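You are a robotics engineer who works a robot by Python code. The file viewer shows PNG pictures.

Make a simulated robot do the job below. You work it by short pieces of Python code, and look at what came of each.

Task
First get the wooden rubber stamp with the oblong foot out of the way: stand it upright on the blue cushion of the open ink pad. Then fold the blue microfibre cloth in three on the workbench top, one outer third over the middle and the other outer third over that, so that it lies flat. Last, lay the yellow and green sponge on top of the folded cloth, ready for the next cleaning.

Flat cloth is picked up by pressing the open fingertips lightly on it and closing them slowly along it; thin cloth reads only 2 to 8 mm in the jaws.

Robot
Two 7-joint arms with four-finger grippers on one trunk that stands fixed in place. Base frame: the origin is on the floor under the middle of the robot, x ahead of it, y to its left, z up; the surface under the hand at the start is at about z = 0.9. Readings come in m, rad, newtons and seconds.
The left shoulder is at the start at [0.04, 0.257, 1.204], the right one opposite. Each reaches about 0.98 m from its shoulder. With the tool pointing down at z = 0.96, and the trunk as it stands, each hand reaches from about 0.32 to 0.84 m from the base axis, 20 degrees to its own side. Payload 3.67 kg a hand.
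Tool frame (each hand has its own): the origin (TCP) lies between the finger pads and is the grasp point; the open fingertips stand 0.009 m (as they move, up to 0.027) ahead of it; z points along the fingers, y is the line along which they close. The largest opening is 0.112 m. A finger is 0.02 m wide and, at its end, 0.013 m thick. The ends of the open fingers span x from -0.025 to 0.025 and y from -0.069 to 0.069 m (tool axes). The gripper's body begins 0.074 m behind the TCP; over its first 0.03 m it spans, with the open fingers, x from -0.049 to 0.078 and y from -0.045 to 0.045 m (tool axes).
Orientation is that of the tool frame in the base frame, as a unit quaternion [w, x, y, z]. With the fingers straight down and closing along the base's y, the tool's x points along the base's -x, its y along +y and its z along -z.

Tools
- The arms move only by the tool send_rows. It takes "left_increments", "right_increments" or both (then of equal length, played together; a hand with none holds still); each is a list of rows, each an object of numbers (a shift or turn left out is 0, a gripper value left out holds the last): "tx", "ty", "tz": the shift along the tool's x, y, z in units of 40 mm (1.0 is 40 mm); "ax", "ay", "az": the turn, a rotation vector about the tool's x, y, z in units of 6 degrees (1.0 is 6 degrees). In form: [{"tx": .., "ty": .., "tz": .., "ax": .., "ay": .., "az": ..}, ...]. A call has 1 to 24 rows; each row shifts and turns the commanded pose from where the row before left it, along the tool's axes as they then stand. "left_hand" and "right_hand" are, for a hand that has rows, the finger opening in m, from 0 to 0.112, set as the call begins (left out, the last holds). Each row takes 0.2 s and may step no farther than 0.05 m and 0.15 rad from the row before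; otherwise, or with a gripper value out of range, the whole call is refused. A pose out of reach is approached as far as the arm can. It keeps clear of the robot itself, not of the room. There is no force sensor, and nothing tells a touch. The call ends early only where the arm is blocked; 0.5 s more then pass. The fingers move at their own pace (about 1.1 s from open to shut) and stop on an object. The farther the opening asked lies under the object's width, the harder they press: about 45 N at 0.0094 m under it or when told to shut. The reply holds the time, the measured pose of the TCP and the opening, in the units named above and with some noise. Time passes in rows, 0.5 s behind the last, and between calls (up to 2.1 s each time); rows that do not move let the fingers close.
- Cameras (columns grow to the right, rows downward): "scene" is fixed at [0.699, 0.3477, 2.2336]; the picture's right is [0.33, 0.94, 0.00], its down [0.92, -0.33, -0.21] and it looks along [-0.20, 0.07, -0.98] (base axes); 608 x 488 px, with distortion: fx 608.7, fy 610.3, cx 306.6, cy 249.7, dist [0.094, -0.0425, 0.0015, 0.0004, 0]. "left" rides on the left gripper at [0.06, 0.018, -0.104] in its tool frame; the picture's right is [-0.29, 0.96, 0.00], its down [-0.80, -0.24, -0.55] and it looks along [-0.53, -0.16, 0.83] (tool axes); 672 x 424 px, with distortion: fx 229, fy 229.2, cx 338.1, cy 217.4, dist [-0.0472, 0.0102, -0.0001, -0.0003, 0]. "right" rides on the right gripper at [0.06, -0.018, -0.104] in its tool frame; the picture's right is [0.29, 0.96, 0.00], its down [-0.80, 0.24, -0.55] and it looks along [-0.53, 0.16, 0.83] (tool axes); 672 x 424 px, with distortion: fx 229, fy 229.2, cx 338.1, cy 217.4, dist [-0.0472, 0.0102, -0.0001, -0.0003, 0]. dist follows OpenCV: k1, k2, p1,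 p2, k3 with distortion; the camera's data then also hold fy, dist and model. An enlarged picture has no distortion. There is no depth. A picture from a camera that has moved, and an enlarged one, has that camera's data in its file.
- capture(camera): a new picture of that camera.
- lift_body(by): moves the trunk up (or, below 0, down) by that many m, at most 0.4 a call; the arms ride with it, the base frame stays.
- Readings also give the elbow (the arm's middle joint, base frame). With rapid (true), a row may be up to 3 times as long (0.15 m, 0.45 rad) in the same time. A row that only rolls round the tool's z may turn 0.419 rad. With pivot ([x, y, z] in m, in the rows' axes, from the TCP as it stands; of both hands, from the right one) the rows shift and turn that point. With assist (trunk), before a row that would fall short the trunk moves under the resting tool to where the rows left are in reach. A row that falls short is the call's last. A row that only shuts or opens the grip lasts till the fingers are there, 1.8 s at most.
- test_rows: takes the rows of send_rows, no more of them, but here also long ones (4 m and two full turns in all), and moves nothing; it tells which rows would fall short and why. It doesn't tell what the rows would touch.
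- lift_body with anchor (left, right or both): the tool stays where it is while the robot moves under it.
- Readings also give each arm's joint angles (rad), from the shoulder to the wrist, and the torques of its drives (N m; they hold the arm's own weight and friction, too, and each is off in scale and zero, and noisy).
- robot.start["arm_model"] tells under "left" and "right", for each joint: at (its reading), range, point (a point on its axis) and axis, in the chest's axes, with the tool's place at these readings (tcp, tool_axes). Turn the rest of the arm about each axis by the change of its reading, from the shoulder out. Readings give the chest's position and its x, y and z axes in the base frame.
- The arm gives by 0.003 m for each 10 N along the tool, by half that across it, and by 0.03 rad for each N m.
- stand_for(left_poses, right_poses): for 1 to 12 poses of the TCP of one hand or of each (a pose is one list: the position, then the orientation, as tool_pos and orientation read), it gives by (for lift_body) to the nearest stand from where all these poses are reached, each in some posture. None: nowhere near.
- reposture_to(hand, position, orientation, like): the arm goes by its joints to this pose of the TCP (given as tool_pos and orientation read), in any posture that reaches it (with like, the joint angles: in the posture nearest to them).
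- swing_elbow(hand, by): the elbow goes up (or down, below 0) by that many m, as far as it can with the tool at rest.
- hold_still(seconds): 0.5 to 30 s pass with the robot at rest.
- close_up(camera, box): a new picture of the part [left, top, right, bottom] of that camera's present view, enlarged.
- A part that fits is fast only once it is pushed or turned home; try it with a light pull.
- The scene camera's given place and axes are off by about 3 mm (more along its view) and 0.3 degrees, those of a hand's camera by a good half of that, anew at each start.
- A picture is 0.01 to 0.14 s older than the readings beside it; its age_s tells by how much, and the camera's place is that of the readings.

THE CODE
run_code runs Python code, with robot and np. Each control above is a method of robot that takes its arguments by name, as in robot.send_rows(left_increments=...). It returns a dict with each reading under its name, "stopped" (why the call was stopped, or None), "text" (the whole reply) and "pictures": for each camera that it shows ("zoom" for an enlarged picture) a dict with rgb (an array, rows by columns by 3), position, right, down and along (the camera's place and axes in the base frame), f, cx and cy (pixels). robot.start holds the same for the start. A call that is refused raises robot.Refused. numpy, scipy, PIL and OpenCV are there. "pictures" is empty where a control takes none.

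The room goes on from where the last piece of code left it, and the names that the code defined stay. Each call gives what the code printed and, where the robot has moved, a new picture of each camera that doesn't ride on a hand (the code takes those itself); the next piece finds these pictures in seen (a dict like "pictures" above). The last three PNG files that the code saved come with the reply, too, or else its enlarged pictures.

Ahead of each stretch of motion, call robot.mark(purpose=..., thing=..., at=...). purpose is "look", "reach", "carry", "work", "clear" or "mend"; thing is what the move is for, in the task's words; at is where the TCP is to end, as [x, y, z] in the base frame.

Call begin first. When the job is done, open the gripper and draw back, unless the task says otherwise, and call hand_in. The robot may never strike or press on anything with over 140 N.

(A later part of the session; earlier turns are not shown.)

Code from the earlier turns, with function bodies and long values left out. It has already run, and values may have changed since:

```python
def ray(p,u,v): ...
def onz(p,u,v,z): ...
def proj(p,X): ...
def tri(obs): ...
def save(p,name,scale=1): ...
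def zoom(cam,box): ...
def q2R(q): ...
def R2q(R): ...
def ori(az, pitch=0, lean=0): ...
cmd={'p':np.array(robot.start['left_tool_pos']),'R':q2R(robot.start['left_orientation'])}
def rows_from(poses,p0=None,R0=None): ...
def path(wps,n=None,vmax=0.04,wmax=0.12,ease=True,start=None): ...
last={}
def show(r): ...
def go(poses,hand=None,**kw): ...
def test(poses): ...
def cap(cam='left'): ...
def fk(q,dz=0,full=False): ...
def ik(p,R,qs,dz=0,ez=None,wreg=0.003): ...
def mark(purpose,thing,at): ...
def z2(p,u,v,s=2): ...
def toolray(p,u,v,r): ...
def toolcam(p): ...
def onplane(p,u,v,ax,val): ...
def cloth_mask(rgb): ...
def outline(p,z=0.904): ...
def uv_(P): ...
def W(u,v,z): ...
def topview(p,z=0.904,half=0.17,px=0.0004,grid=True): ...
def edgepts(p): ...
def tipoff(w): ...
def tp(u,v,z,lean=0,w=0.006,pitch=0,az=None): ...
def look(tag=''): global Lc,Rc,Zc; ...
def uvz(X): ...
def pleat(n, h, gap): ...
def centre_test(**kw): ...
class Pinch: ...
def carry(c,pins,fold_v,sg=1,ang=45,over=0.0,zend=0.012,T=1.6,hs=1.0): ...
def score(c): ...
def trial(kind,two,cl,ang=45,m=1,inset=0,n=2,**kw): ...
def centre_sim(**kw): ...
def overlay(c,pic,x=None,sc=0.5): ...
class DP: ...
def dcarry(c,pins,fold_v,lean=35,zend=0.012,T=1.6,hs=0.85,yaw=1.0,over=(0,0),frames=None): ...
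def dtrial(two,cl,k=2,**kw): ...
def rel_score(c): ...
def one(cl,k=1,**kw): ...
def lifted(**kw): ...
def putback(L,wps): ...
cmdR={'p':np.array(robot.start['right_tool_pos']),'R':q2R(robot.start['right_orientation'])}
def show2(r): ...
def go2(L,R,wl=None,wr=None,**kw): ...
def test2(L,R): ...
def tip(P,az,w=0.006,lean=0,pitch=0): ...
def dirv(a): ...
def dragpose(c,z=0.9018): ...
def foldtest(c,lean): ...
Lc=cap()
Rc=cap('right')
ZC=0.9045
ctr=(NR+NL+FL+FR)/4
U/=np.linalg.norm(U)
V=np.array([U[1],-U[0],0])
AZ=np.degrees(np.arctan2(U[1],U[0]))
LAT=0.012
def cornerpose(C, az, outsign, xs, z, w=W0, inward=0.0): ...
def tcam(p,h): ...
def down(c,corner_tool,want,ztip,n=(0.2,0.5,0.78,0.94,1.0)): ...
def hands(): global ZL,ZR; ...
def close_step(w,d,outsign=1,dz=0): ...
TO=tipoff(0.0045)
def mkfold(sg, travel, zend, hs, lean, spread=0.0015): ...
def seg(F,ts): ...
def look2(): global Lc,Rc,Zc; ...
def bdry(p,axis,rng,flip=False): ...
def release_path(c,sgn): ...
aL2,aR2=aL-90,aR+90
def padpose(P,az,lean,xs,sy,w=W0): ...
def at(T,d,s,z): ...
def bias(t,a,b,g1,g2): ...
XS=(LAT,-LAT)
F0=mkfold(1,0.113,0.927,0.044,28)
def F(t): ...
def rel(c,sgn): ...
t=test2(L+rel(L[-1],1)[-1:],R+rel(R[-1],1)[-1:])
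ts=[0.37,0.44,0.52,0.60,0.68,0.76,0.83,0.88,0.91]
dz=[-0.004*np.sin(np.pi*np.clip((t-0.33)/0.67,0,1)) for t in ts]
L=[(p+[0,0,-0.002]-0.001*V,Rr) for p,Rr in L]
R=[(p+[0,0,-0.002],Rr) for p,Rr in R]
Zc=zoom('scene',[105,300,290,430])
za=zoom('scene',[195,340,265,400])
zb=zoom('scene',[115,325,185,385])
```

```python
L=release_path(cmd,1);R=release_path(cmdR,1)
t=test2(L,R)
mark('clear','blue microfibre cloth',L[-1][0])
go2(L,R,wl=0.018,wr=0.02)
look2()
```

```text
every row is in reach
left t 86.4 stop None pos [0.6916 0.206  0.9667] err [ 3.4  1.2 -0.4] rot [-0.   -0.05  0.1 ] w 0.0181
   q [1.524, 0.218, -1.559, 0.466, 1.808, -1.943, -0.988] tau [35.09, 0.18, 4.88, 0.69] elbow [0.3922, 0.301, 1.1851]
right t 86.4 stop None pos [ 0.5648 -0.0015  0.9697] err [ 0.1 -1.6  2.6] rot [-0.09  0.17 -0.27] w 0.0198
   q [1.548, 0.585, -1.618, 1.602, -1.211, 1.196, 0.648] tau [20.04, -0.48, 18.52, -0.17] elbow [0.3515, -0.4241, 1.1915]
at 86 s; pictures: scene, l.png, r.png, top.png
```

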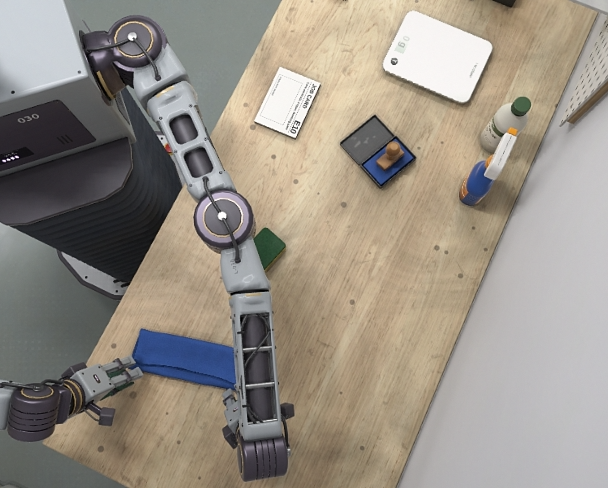

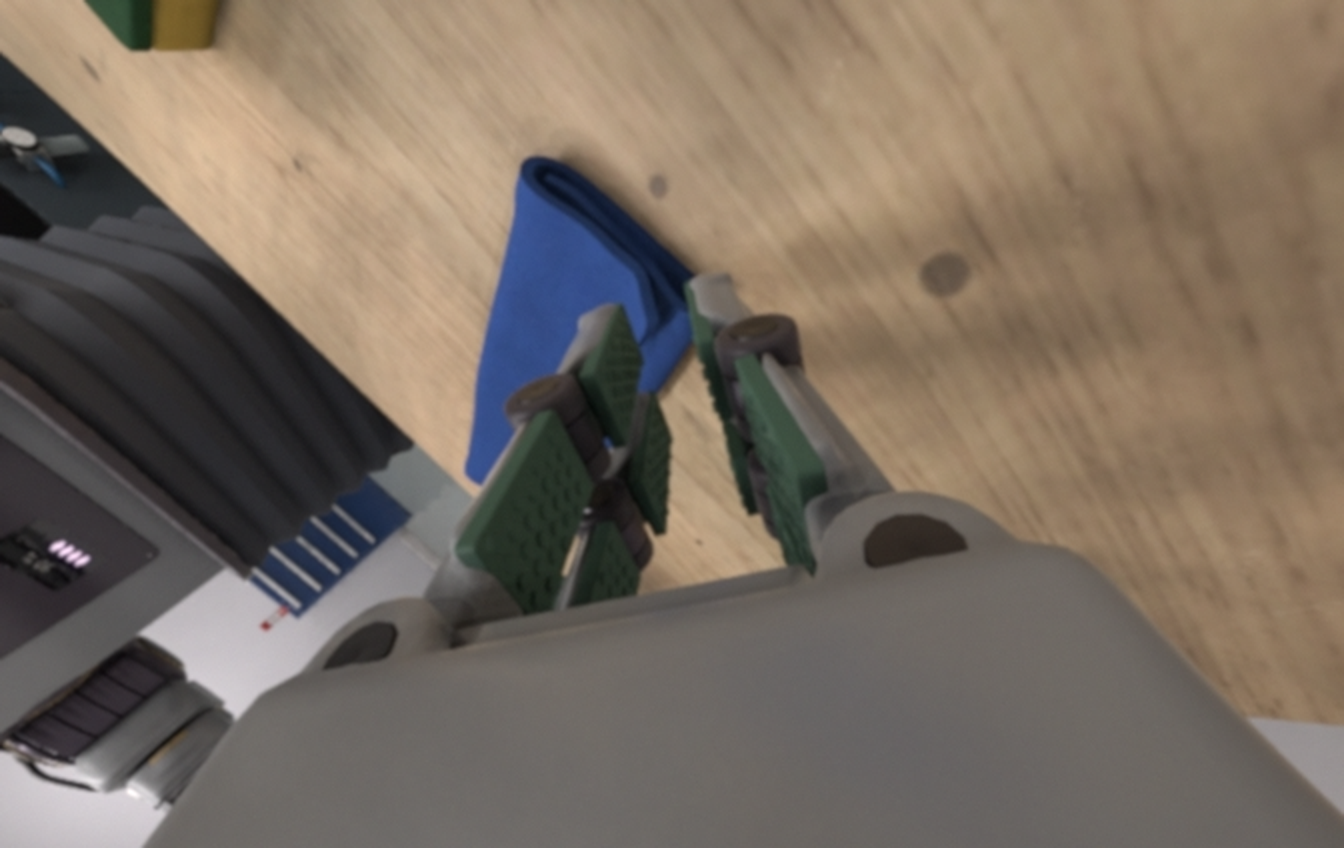

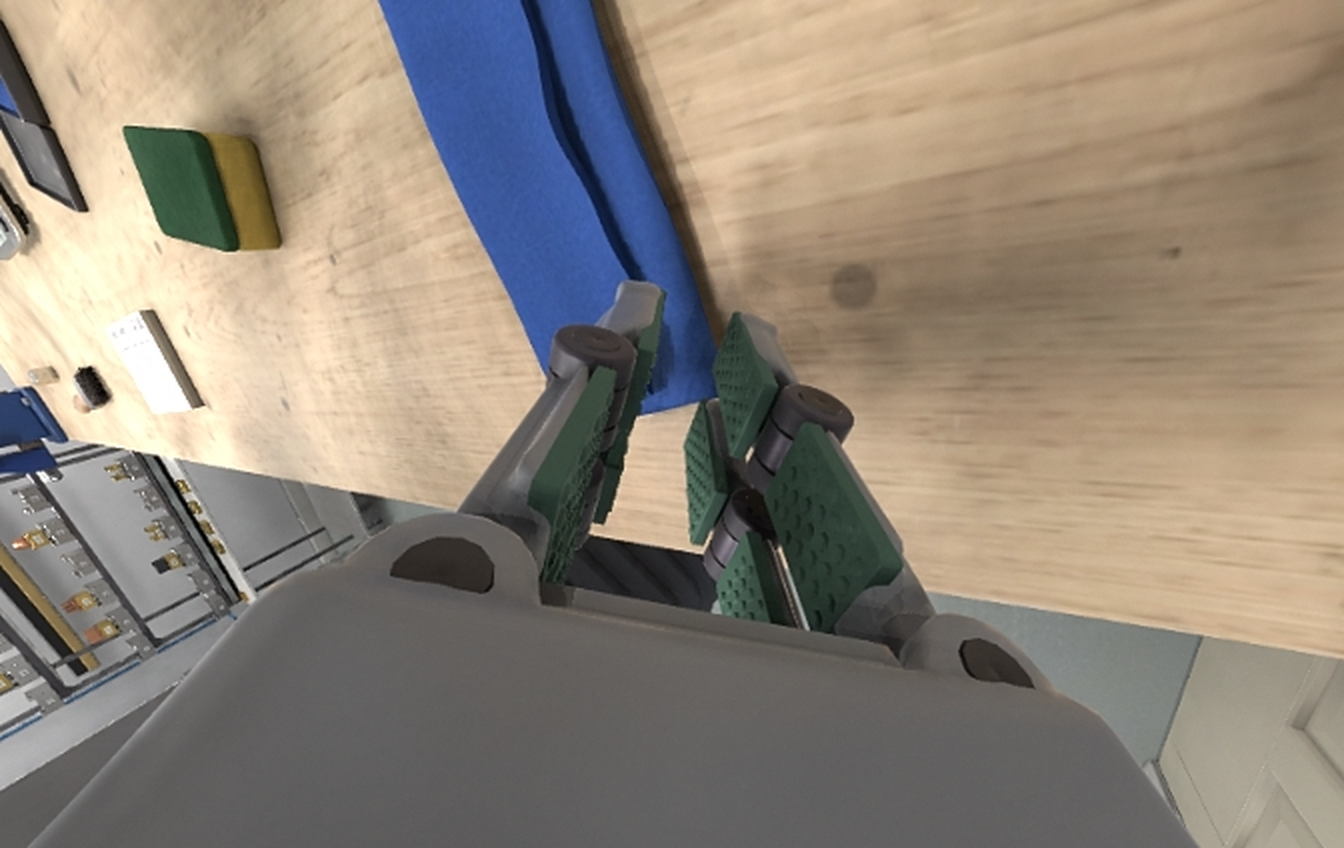

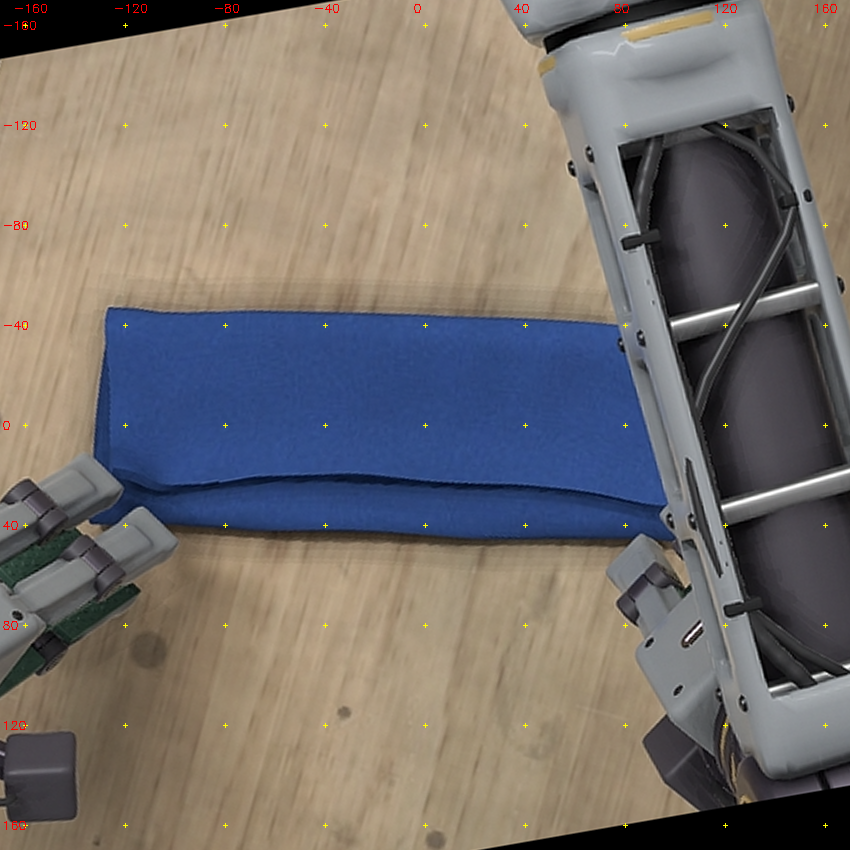

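```python
za=zoom('left',[240,60,380,200]);save(za,'z1.png',2)
zb=zoom('scene',[115,335,175,385]);save(zb,'z2.png',1.5)
zr=zoom('right',[270,120,390,220]);save(zr,'z3.png',2)
```

```text
at 86 s; pictures: z1.png, z2.png, z3.png
```

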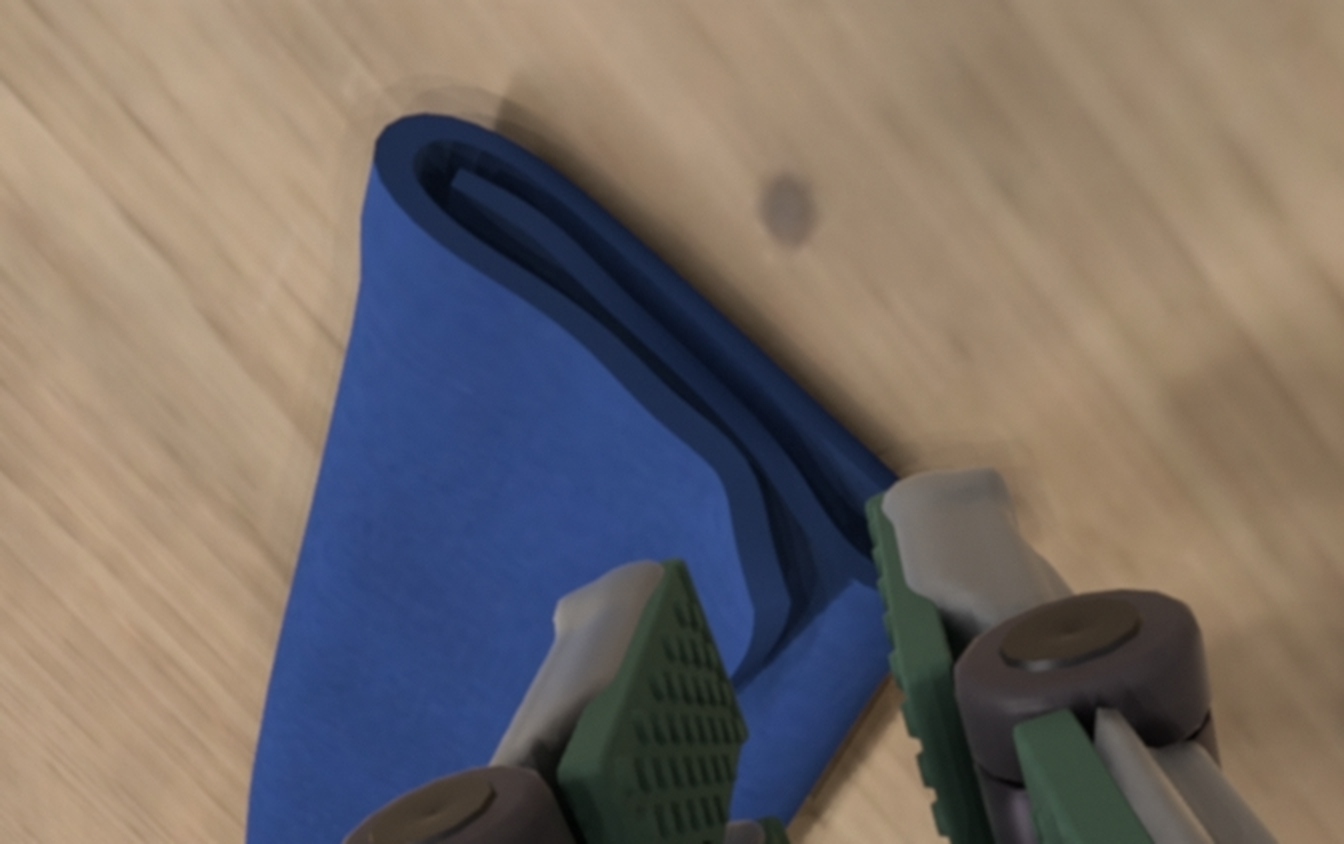

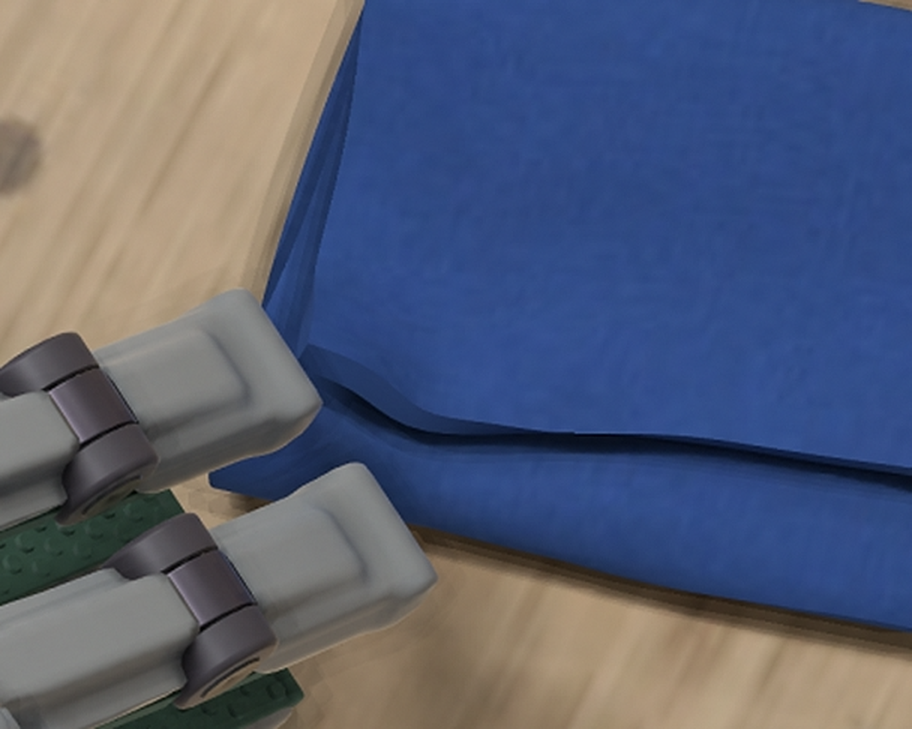

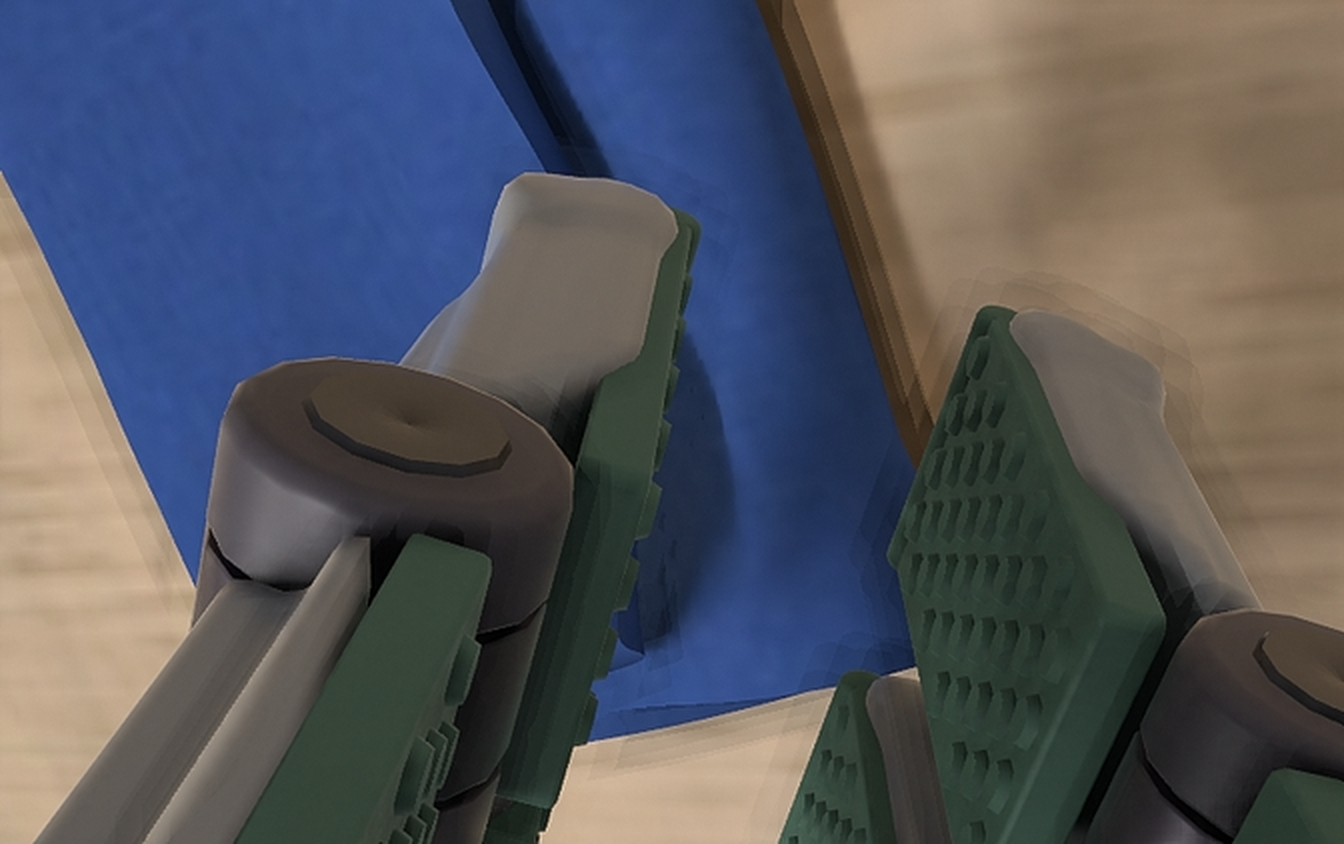

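```python
def onu(p,uu,vv,uval):
    o,d=ray(p,uu,vv);t=(uval-(o-ctr)@U)/(d@U);return uvz(o+t*d)
for nm,q in dict(bottom=(700,300),bottom2=(860,447),bottom3=(560,173),crease_ext=(420,114),crease_top=(378,170),top1=(470,270),top2=(600,365),top3=(712,465),tip=(752,612),inner_edge=(455,180)).items():
    print(nm,[onu(*z2(za,*q),u).round(4).tolist() for u in (0.112,0.118)])
print('left tip from right cam?');zq=zoom('right',[230,0,330,60]);save(zq,'z1.png')
print('right tip',tri([z2(zr,640,655),z2(zb,303,352,1.5)]),uvz(tri([z2(zr,640,655),z2(zb,303,352,1.5)])[0]))
for z in (0.915,0.925,0.935): print(z,uvz(onz(*z2(zb,305,350,1.5),z)))
```

```text
bottom [[0.112, 0.0003, 0.8948], [0.118, 0.0043, 0.9048]]
bottom2 [[0.112, 0.0285, 0.8991], [0.118, 0.0308, 0.9088]]
bottom3 [[0.112, -0.0249, 0.8912], [0.118, -0.0193, 0.9015]]
crease_ext [[0.112, -0.0402, 0.9004], [0.118, -0.0335, 0.91]]
crease_top [[0.112, -0.034, 0.9153], [0.118, -0.0278, 0.924]]
top1 [[0.112, -0.0168, 0.9199], [0.118, -0.0117, 0.9282]]
top2 [[0.112, 0.0015, 0.9191], [0.118, 0.0055, 0.9275]]
top3 [[0.112, 0.0192, 0.9211], [0.118, 0.0221, 0.9294]]
tip [[0.112, 0.0353, 0.9376], [0.118, 0.0371, 0.9448]]
inner_edge [[0.112, -0.0292, 0.9072], [0.118, -0.0233, 0.9164]]
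left tip from right cam?
right tip (array([0.5363, 0.0205, 0.9271]), [0.002440759717489201, 0.0024407597174892584]) [-0.1208  0.0179  0.9271]
0.915 [-0.1214  0.0182  0.915 ]
0.925 [-0.1187  0.0181  0.925 ]
0.935 [-0.1159  0.0179  0.935 ]
at 86 s; pictures: z1.png
```

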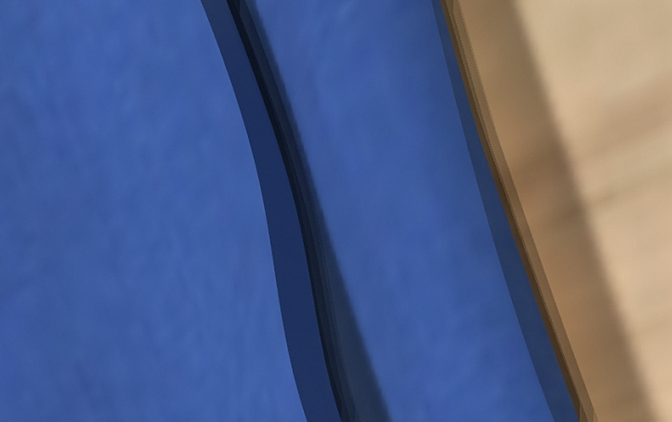

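```python
TL=W(0.105,0.034,0.928);TR=W(-0.121,0.018,0.927)
dL=(U+V)/2**0.5;dR=(-U+V)/2**0.5
aL3,aR3=aL2+91,aR2-89
prof=[(0.002,0.950,-24,0),(-0.005,0.943,-18,0),(-0.005,0.934,-12,0),(0.000,0.926,-7,0),(0.006,0.918,-3,0),(0.011,0.911,-1,0),(0.013,0.9078,0,0.001),(0.013,0.9076,0,0.006)]
L=[padpose(at(TL,dL,s*0.75,z)+f*V,aL3,ln,0.015,-1,w=0.018) for s,z,ln,f in prof]
R=[padpose(at(TR,dR,s,z)+f*V,aR3,ln,-0.015,-1,w=0.02) for s,z,ln,f in prof]
print('now',uvz(cmd['p']+cmd['R'].apply([0.015,-0.009,0.0265])),uvz(cmdR['p']+cmdR['R'].apply([-0.015,-0.01,0.0265])))
t=test2(L,R)
mark('work','blue microfibre cloth',L[-1][0])
go2(L,R)
look2()
```

```text
now [0.1101 0.0351 0.9479] [-0.1206  0.027   0.9484]
every row is in reach
left t 88.5 stop None pos [0.6891 0.1972 0.9355] err [ 0.6 -0.1  1.4] rot [-0.18  0.14 -0.24] w 0.0181
   q [1.553, 0.576, -1.651, 1.25, 1.587, -1.478, -0.609] tau [30.11, 0.46, 9.11, -1.04] elbow [0.3529, 0.4219, 1.1975]
right t 88.5 stop None pos [ 0.5623 -0.0003  0.9366] err [0.1 0.2 2.4] rot [-0.02  0.11 -0.11] w 0.0198
   q [1.693, 0.363, -1.817, 1.573, -1.459, 1.368, 0.894] tau [19.63, 1.14, 15.56, -1.23] elbow [0.3782, -0.352, 1.2402]
at 88 s; pictures: scene, l.png, r.png, top.png
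```

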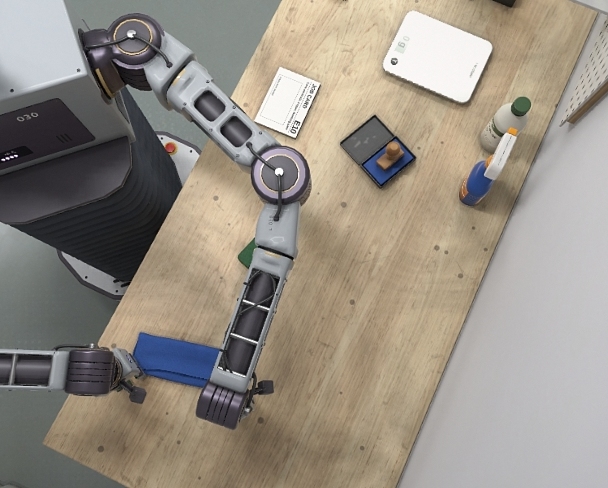

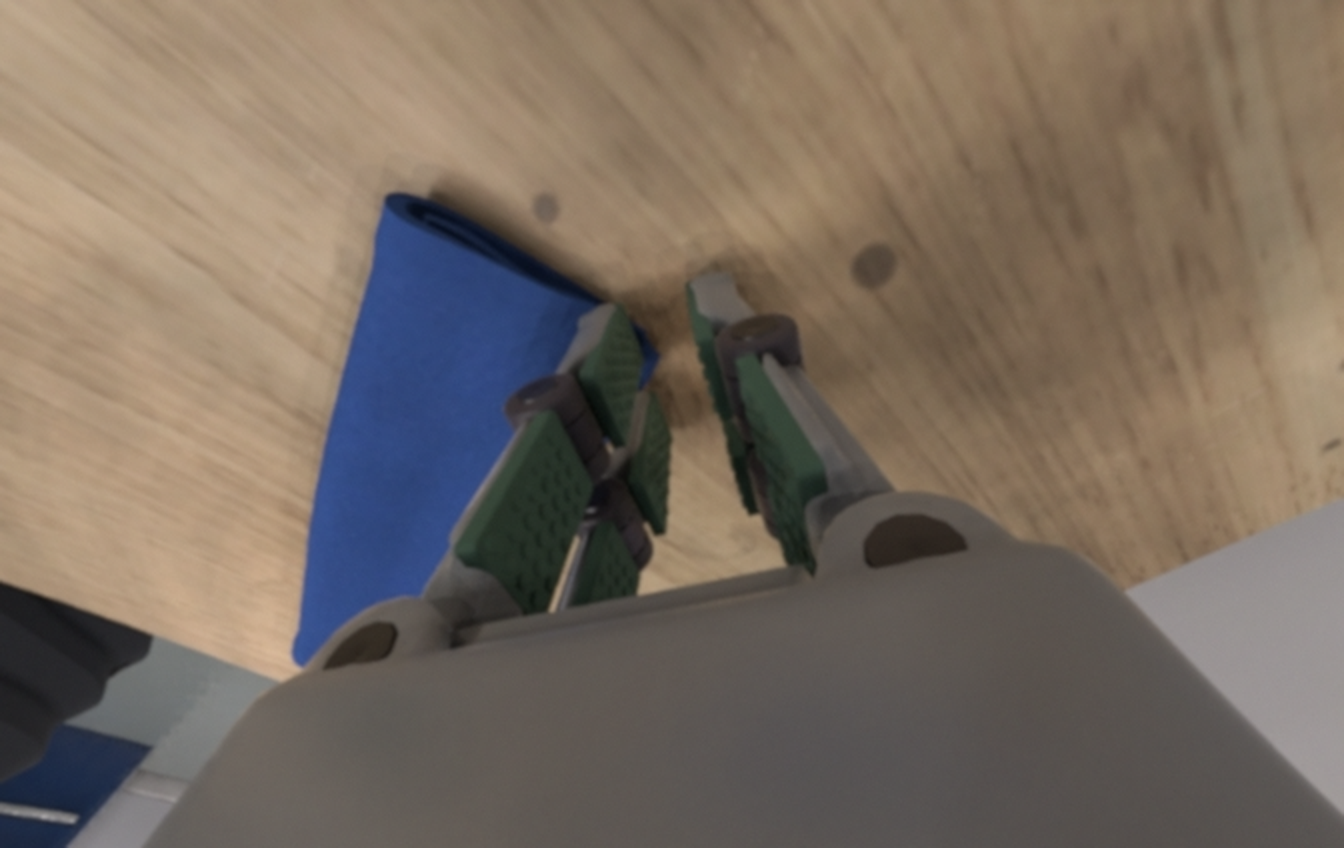

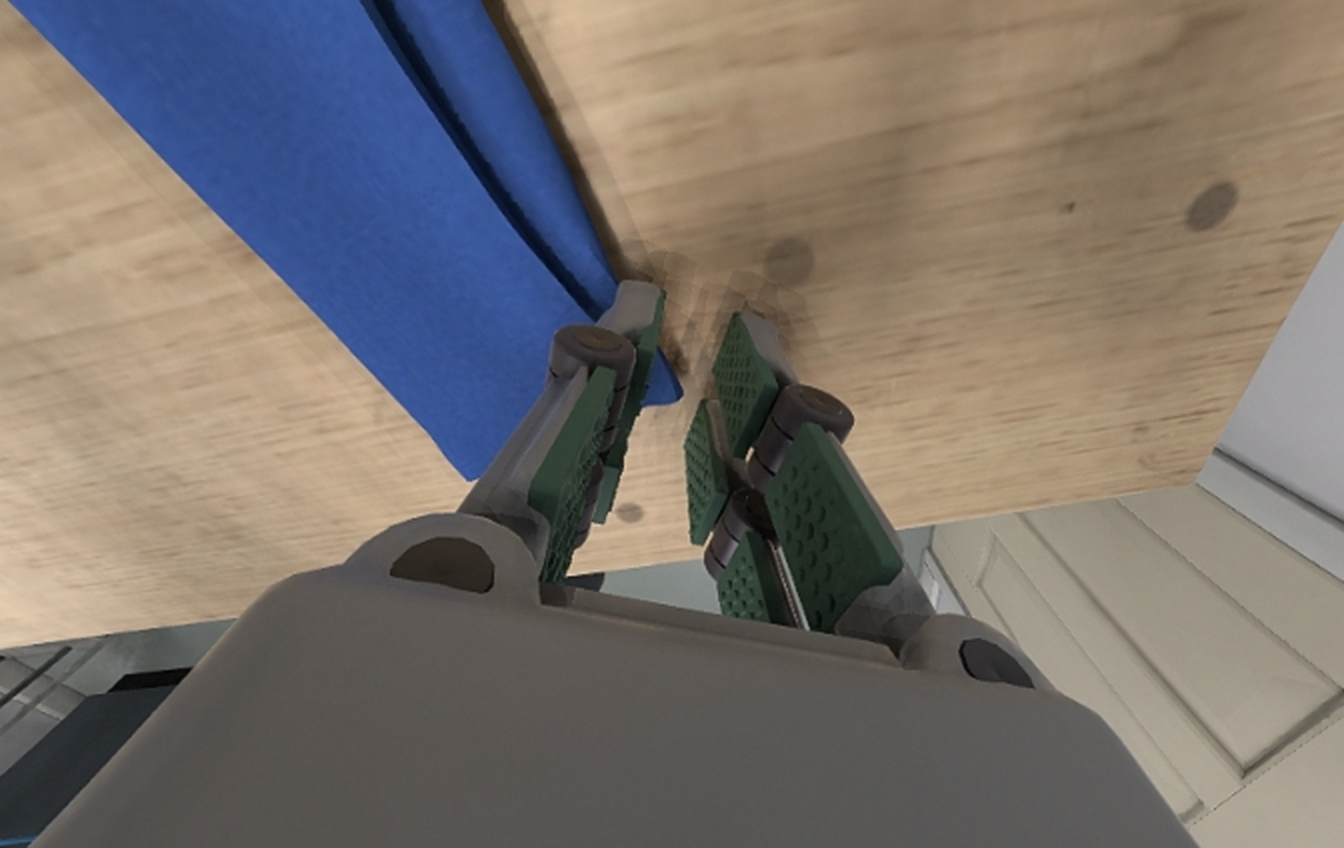

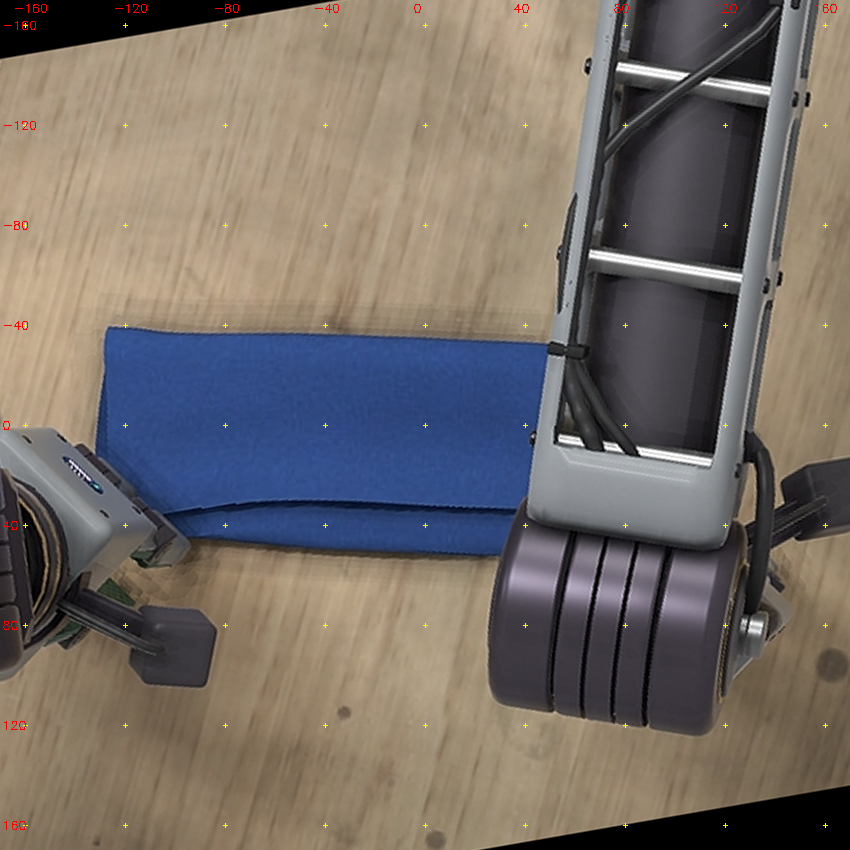

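```python
SP=np.array([0.4092,0.3458,0.0]);aS=-61.8
hv=(np.array([SP[0],SP[1],0.985]),ori(aS))
p0,q0=cmd['p'].copy(),cmdR['p'].copy()
mark('clear','blue microfibre cloth',p0+[-0.012,0.006,0.03])
go2([(p0+[0,0,0.008],cmd['R']),(p0+[-0.003,0.002,0.02],cmd['R']),(p0+[-0.012,0.006,0.032],cmd['R'])],[(q0+[0,0,0.008],cmdR['R']),(q0+[0,-0.003,0.02],cmdR['R']),(q0+[-0.002,-0.012,0.034],cmdR['R'])])
L=path([((cmd['p']+hv[0])/2+[0,0,0.02],ori(-67)),hv],n=11)
R=path([(np.array([0.52,-0.15,1.08]),cmdR['R'])],n=11,start=(cmdR['p'],cmdR['R']))
t=test2(L,R)
mark('reach','yellow and green sponge',hv[0])
go2(L,R,wl=0.095,wr=0.112)
look2()
```

```text
left t 89.7 stop None pos [0.6765 0.2042 0.9637] err [ 0.   0.9 -2.4] rot [-0.41  0.02 -0.08] w 0.0181
   q [1.587, 0.627, -1.627, 1.325, 1.593, -1.522, -0.585] tau [30.58, -0.37, 10.27, -0.43] elbow [0.3441, 0.4368, 1.2065]
right t 89.7 stop None pos [ 0.559  -0.0132  0.9675] err [-1.2 -0.7 -0.7] rot [-0.11 -0.02 -0.11] w 0.0198
   q [1.735, 0.408, -1.789, 1.614, -1.431, 1.412, 0.888] tau [19.93, -0.14, 17.34, -1.43] elbow [0.3713, -0.3679, 1.2525]
every row is in reach
left t 92.5 stop None pos [0.41   0.3449 0.986 ] err [ 0.8 -0.9  1. ] rot [-0.12 -0.2  -0.21] w 0.0953
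   q [1.597, 1.497, -1.583, 2.285, 1.576, -1.576, -0.293] tau [13.98, -0.82, 9.14, -0.34] elbow [0.0957, 0.6048, 1.2037]
right t 92.5 stop None pos [ 0.5203 -0.151   1.0826] err [ 0.3 -1.   2.6] rot [-0.02  0.11  0.02] w 0.1112
   q [1.904, 0.799, -1.71, 1.878, -1.321, 1.595, 0.775] tau [17.87, -1.59, 16.86, -1.97] elbow [0.2943, -0.4895, 1.2864]
at 93 s; pictures: scene, l.png, r.png, top.png
```

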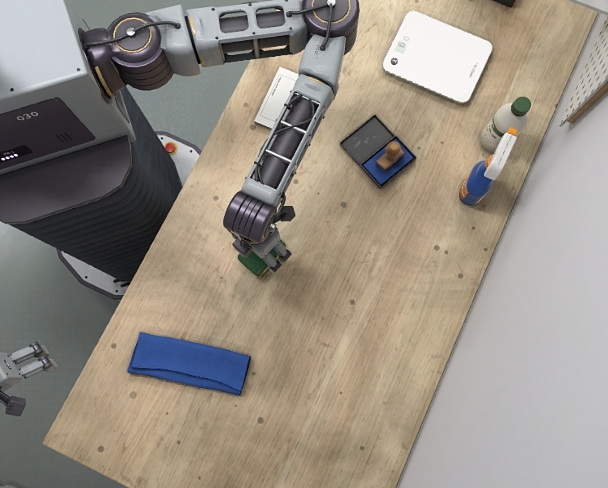

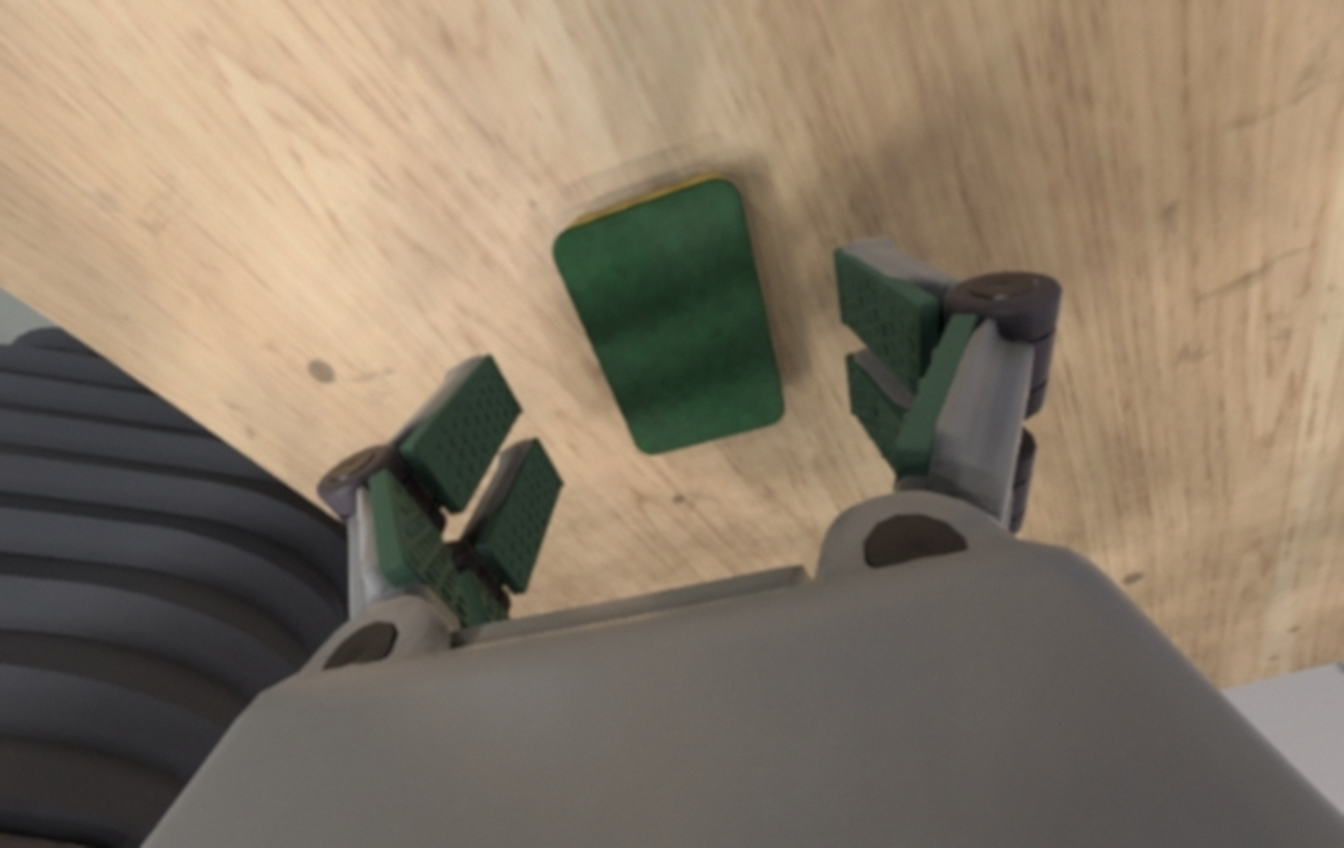

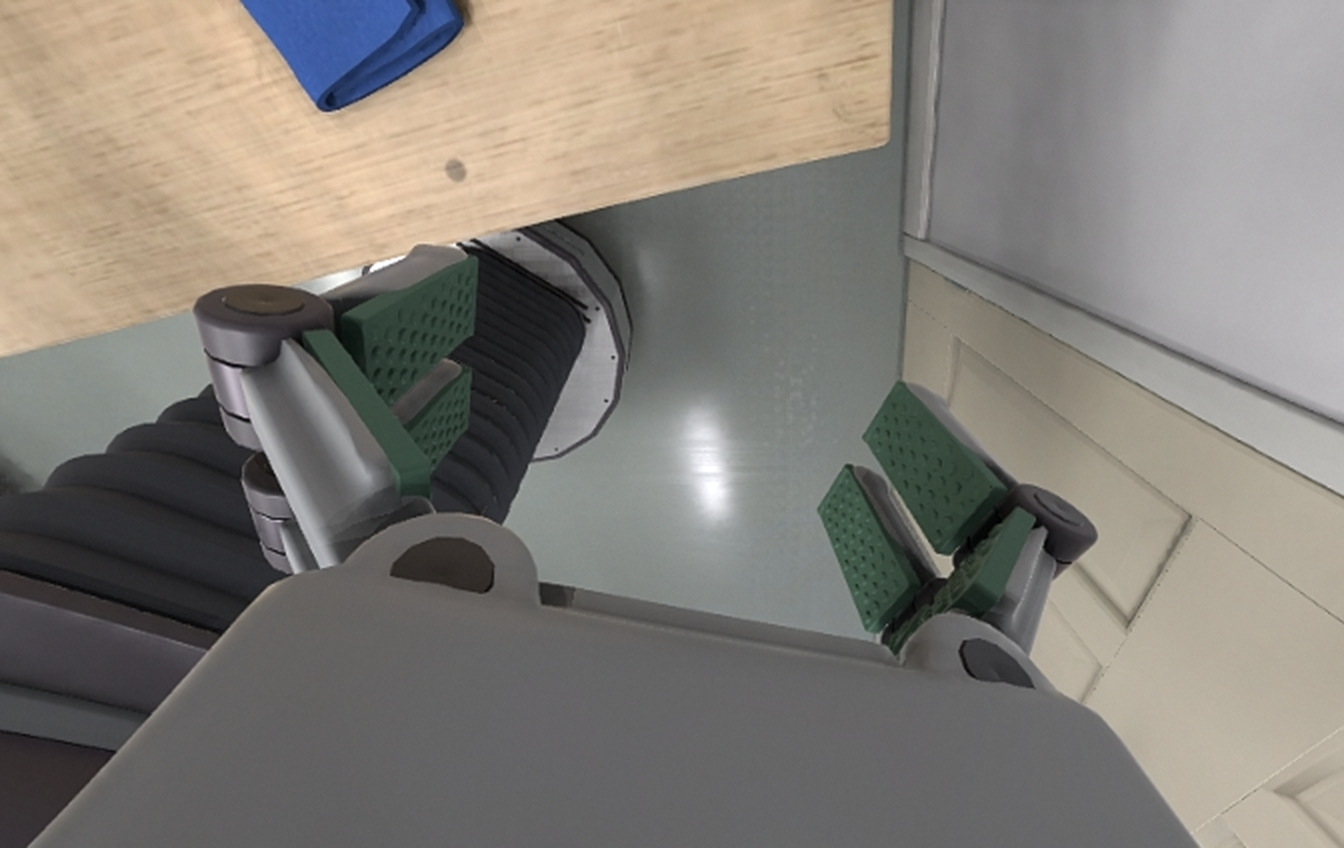

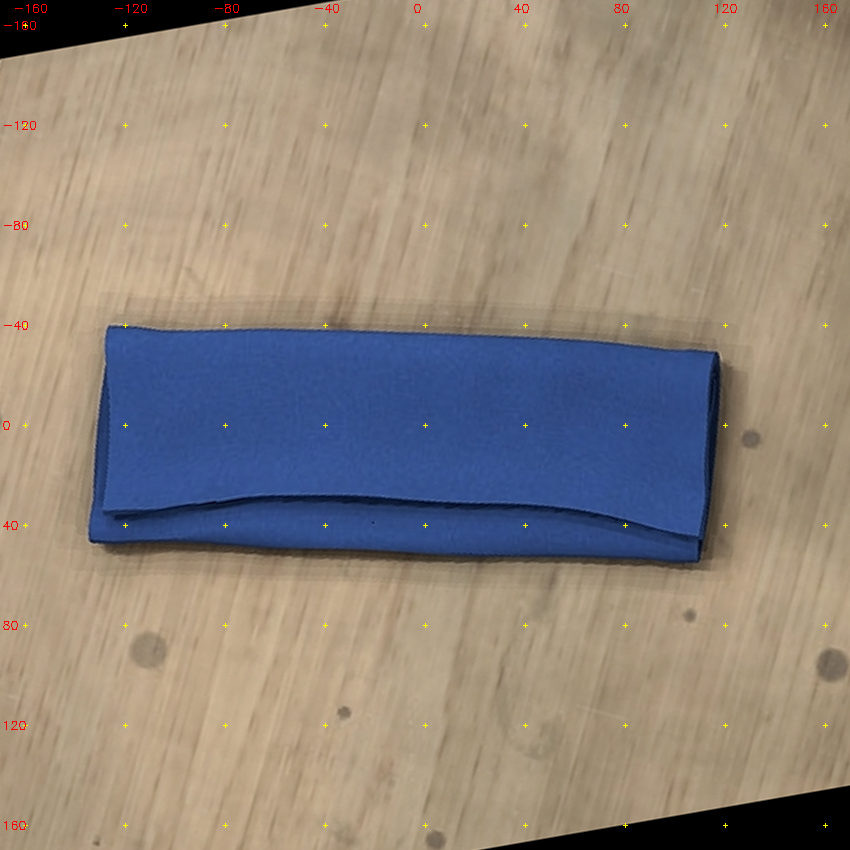

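```python
zr=zoom('right',[140,0,252,70]);save(zr,'z1.png',2)
tl=tcam(Lc,'left');zt=last['r']['left_tool_pos'][2]-0.931
f=lambda q,z=zt:onplane(*z2(tl,*q),2,z)
print('long sides',f((560,270)),f((632,435)),f((745,210)),f((783,400)),'ends',f((590,222)),f((705,181)),f((665,452)),f((765,426)))
print('finger mid',(f((491,355),tipoff(0.0953))+f((835,254),tipoff(0.0953)))/2,(f((521,410),tipoff(0.0953))+f((537,440),tipoff(0.0953)))/2)
X,e=tri([z2(Rc,417,8),(Zc,*proj(Zc,W(-0.129,0.034,ZC))[0])]);print('right tip',uvz(X),e)
X,e=tri([z2(Rc,316,98),(Zc,*proj(Zc,W(-0.127,-0.038,ZC))[0])]);print('crease top',uvz(X),e)
```

```text
long sides [ 0.037  -0.0323  0.055 ] [-0.033  -0.0315  0.055 ] [0.0372 0.0315 0.055 ] [-0.0345  0.0315  0.055 ] ends [ 0.048  -0.0168  0.055 ] [0.0487 0.0215 0.055 ] [-0.0452 -0.0209  0.055 ] [-0.0445  0.0224  0.055 ]
finger mid [ 0.0271 -0.0009  0.0166] [ 0.0027 -0.0495  0.0166]
right tip [-0.1243  0.035   0.9185] [0.0015580969566289877, 0.0015580969566291157]
crease top [-0.1235 -0.0363  0.912 ] [0.0019608727991577875, 0.0019608727991577233]
at 93 s; pictures: z1.png
```

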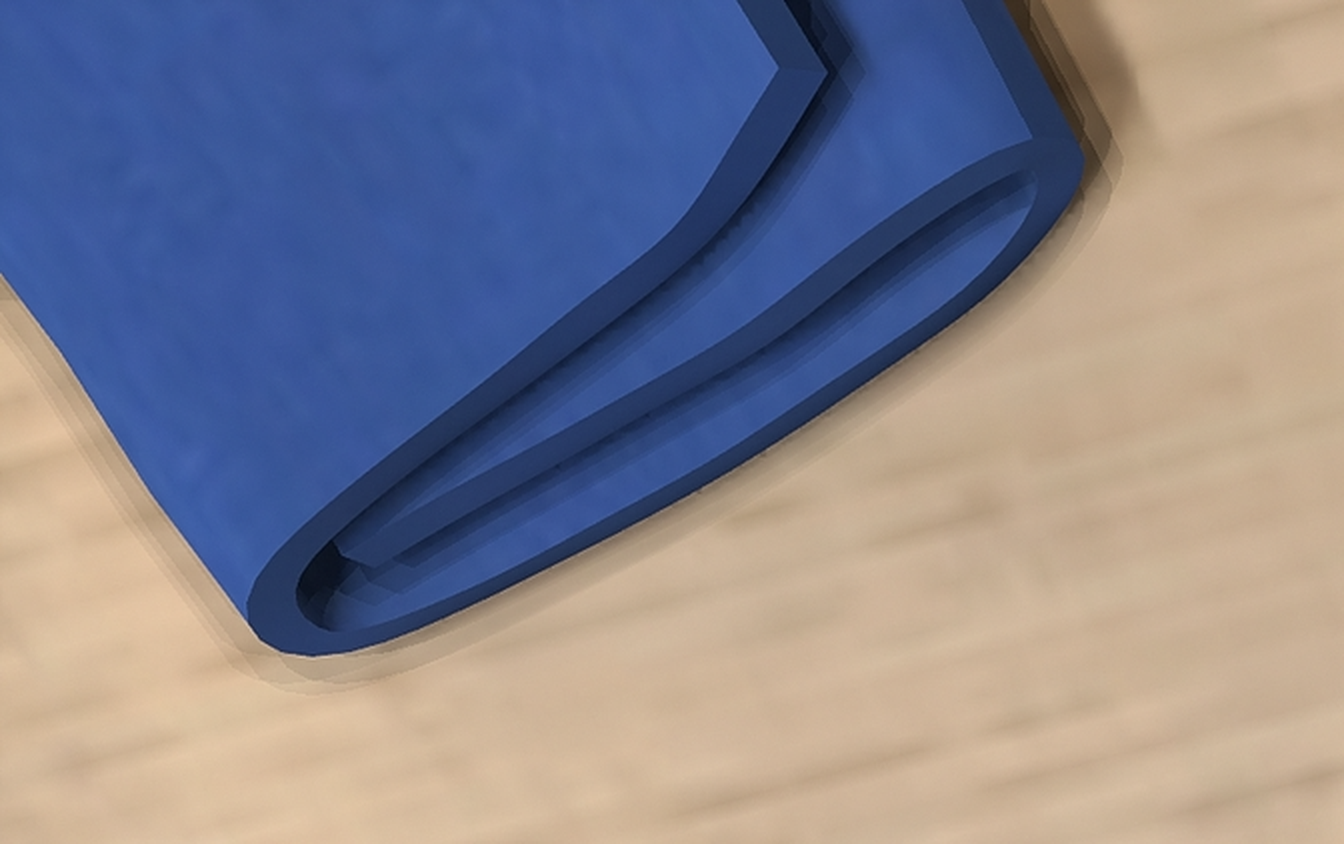

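```python
g=np.array([cmd['p'][0],cmd['p'][1],0.934]);p0=cmd['p'].copy()
mark('reach','yellow and green sponge',g)
go([(p0+(g-p0)*s,cmd['R']) for s in (0.2,0.55,0.85,1.0)],hand=0.085)
go([(g,cmd['R'])],hand=0.058)
save(cap(),'l.png',2)
```

```text
t 94.1 stopped None pos [0.4084 0.3458 0.9338] err mm [-0.8  0.  -0.2] rot err deg [-0.2   0.12 -0.05] w 0.0854
   q [1.506, 1.487, -1.632, 2.271, 1.484, -1.475, -0.293] tau [14.06, 2.06, 9.15, 1.14, -0.01, 0.01, 0.06] elbow [0.1018, 0.6038, 1.1993] chest z 1.2045
t 94.9 stopped None pos [0.4095 0.3453 0.9356] err mm [ 0.3 -0.5  1.6] rot err deg [ 0.    0.   -0.05] w 0.0593
   q [1.508, 1.485, -1.63, 2.269, 1.485, -1.477, -0.291] tau [12.56, 0.53, 8.49, 1.74, 0.06, 0.04, 0.07] elbow [0.104, 0.6033, 1.2] chest z 1.2045
at 95 s; pictures: scene, l.png
```

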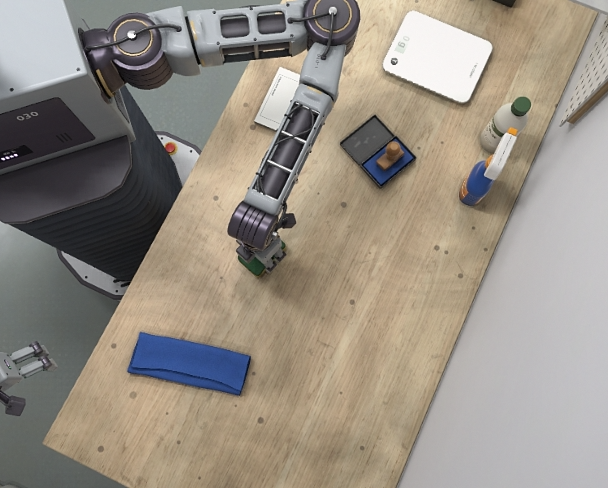

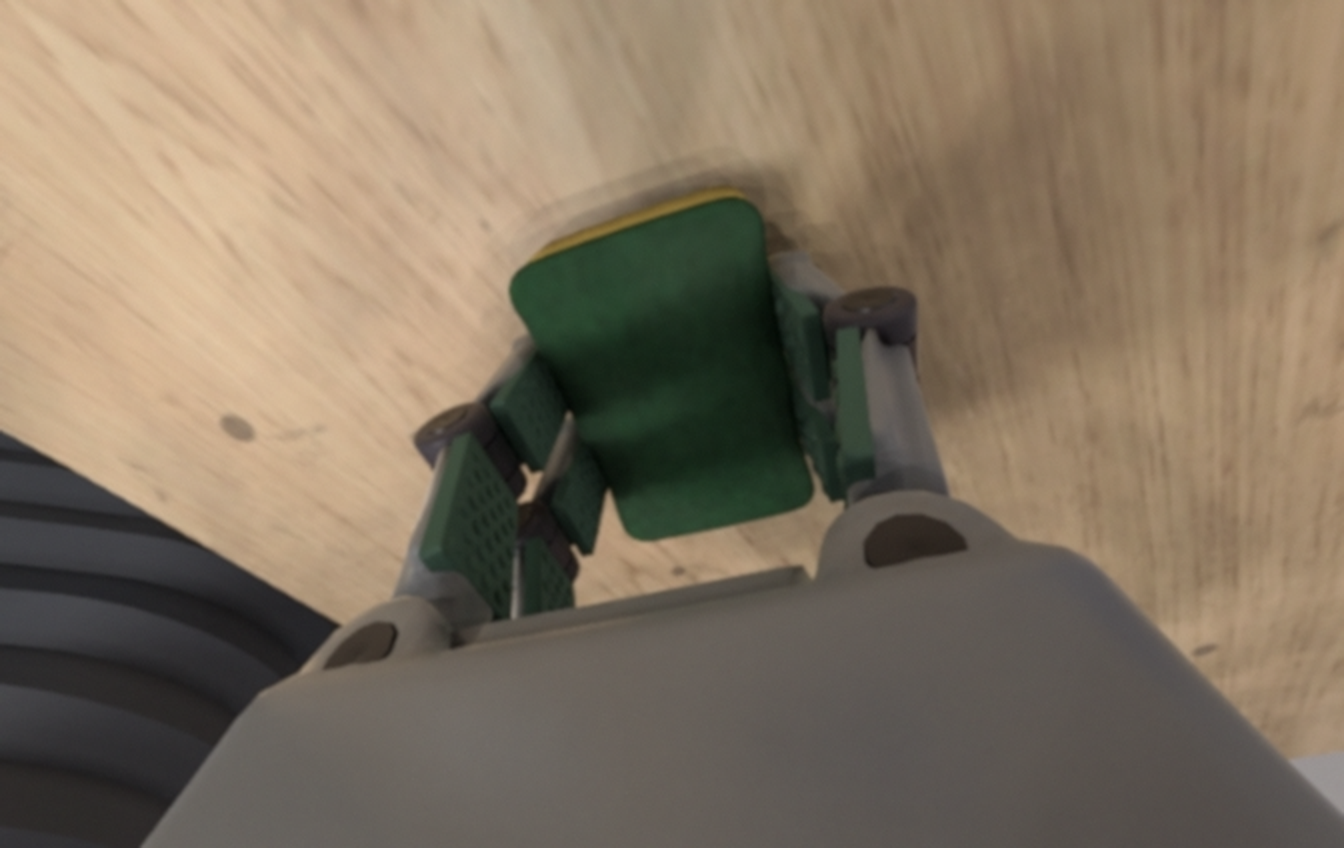

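```python
PL=W(-0.008,0.003,0.9485)+[0.003,-0.003,0];aP=AZ+2-180
ps=path([(g+[0.004,-0.005,0.04],ori(aS-4)),((g+PL)/2+[0,0,0.055],ori((aS+aP)/2)),(PL+[0,0,0.018],ori(aP))],n=13)
mark('carry','yellow and green sponge',PL)
go(ps)
Lc=cap();save(Lc,'l.png',2)
Zc=zoom('scene',[105,300,290,430]);save(topview(Zc),'top.png')
```

```text
t 98.4 stopped None pos [0.5811 0.1225 0.9673] err mm [-0.4 -0.6  0.8] rot err deg [ 0.16 -0.04  0.11] w 0.0593
   q [1.59, 0.656, -1.628, 1.674, 1.576, -1.522, -1.028] tau [27.57, -0.4, 10.72, -0.3, -0.13, 0.06, 0.09] elbow [0.3372, 0.4452, 1.2093] chest z 1.2047
at 98 s; pictures: scene, l.png, top.png
```

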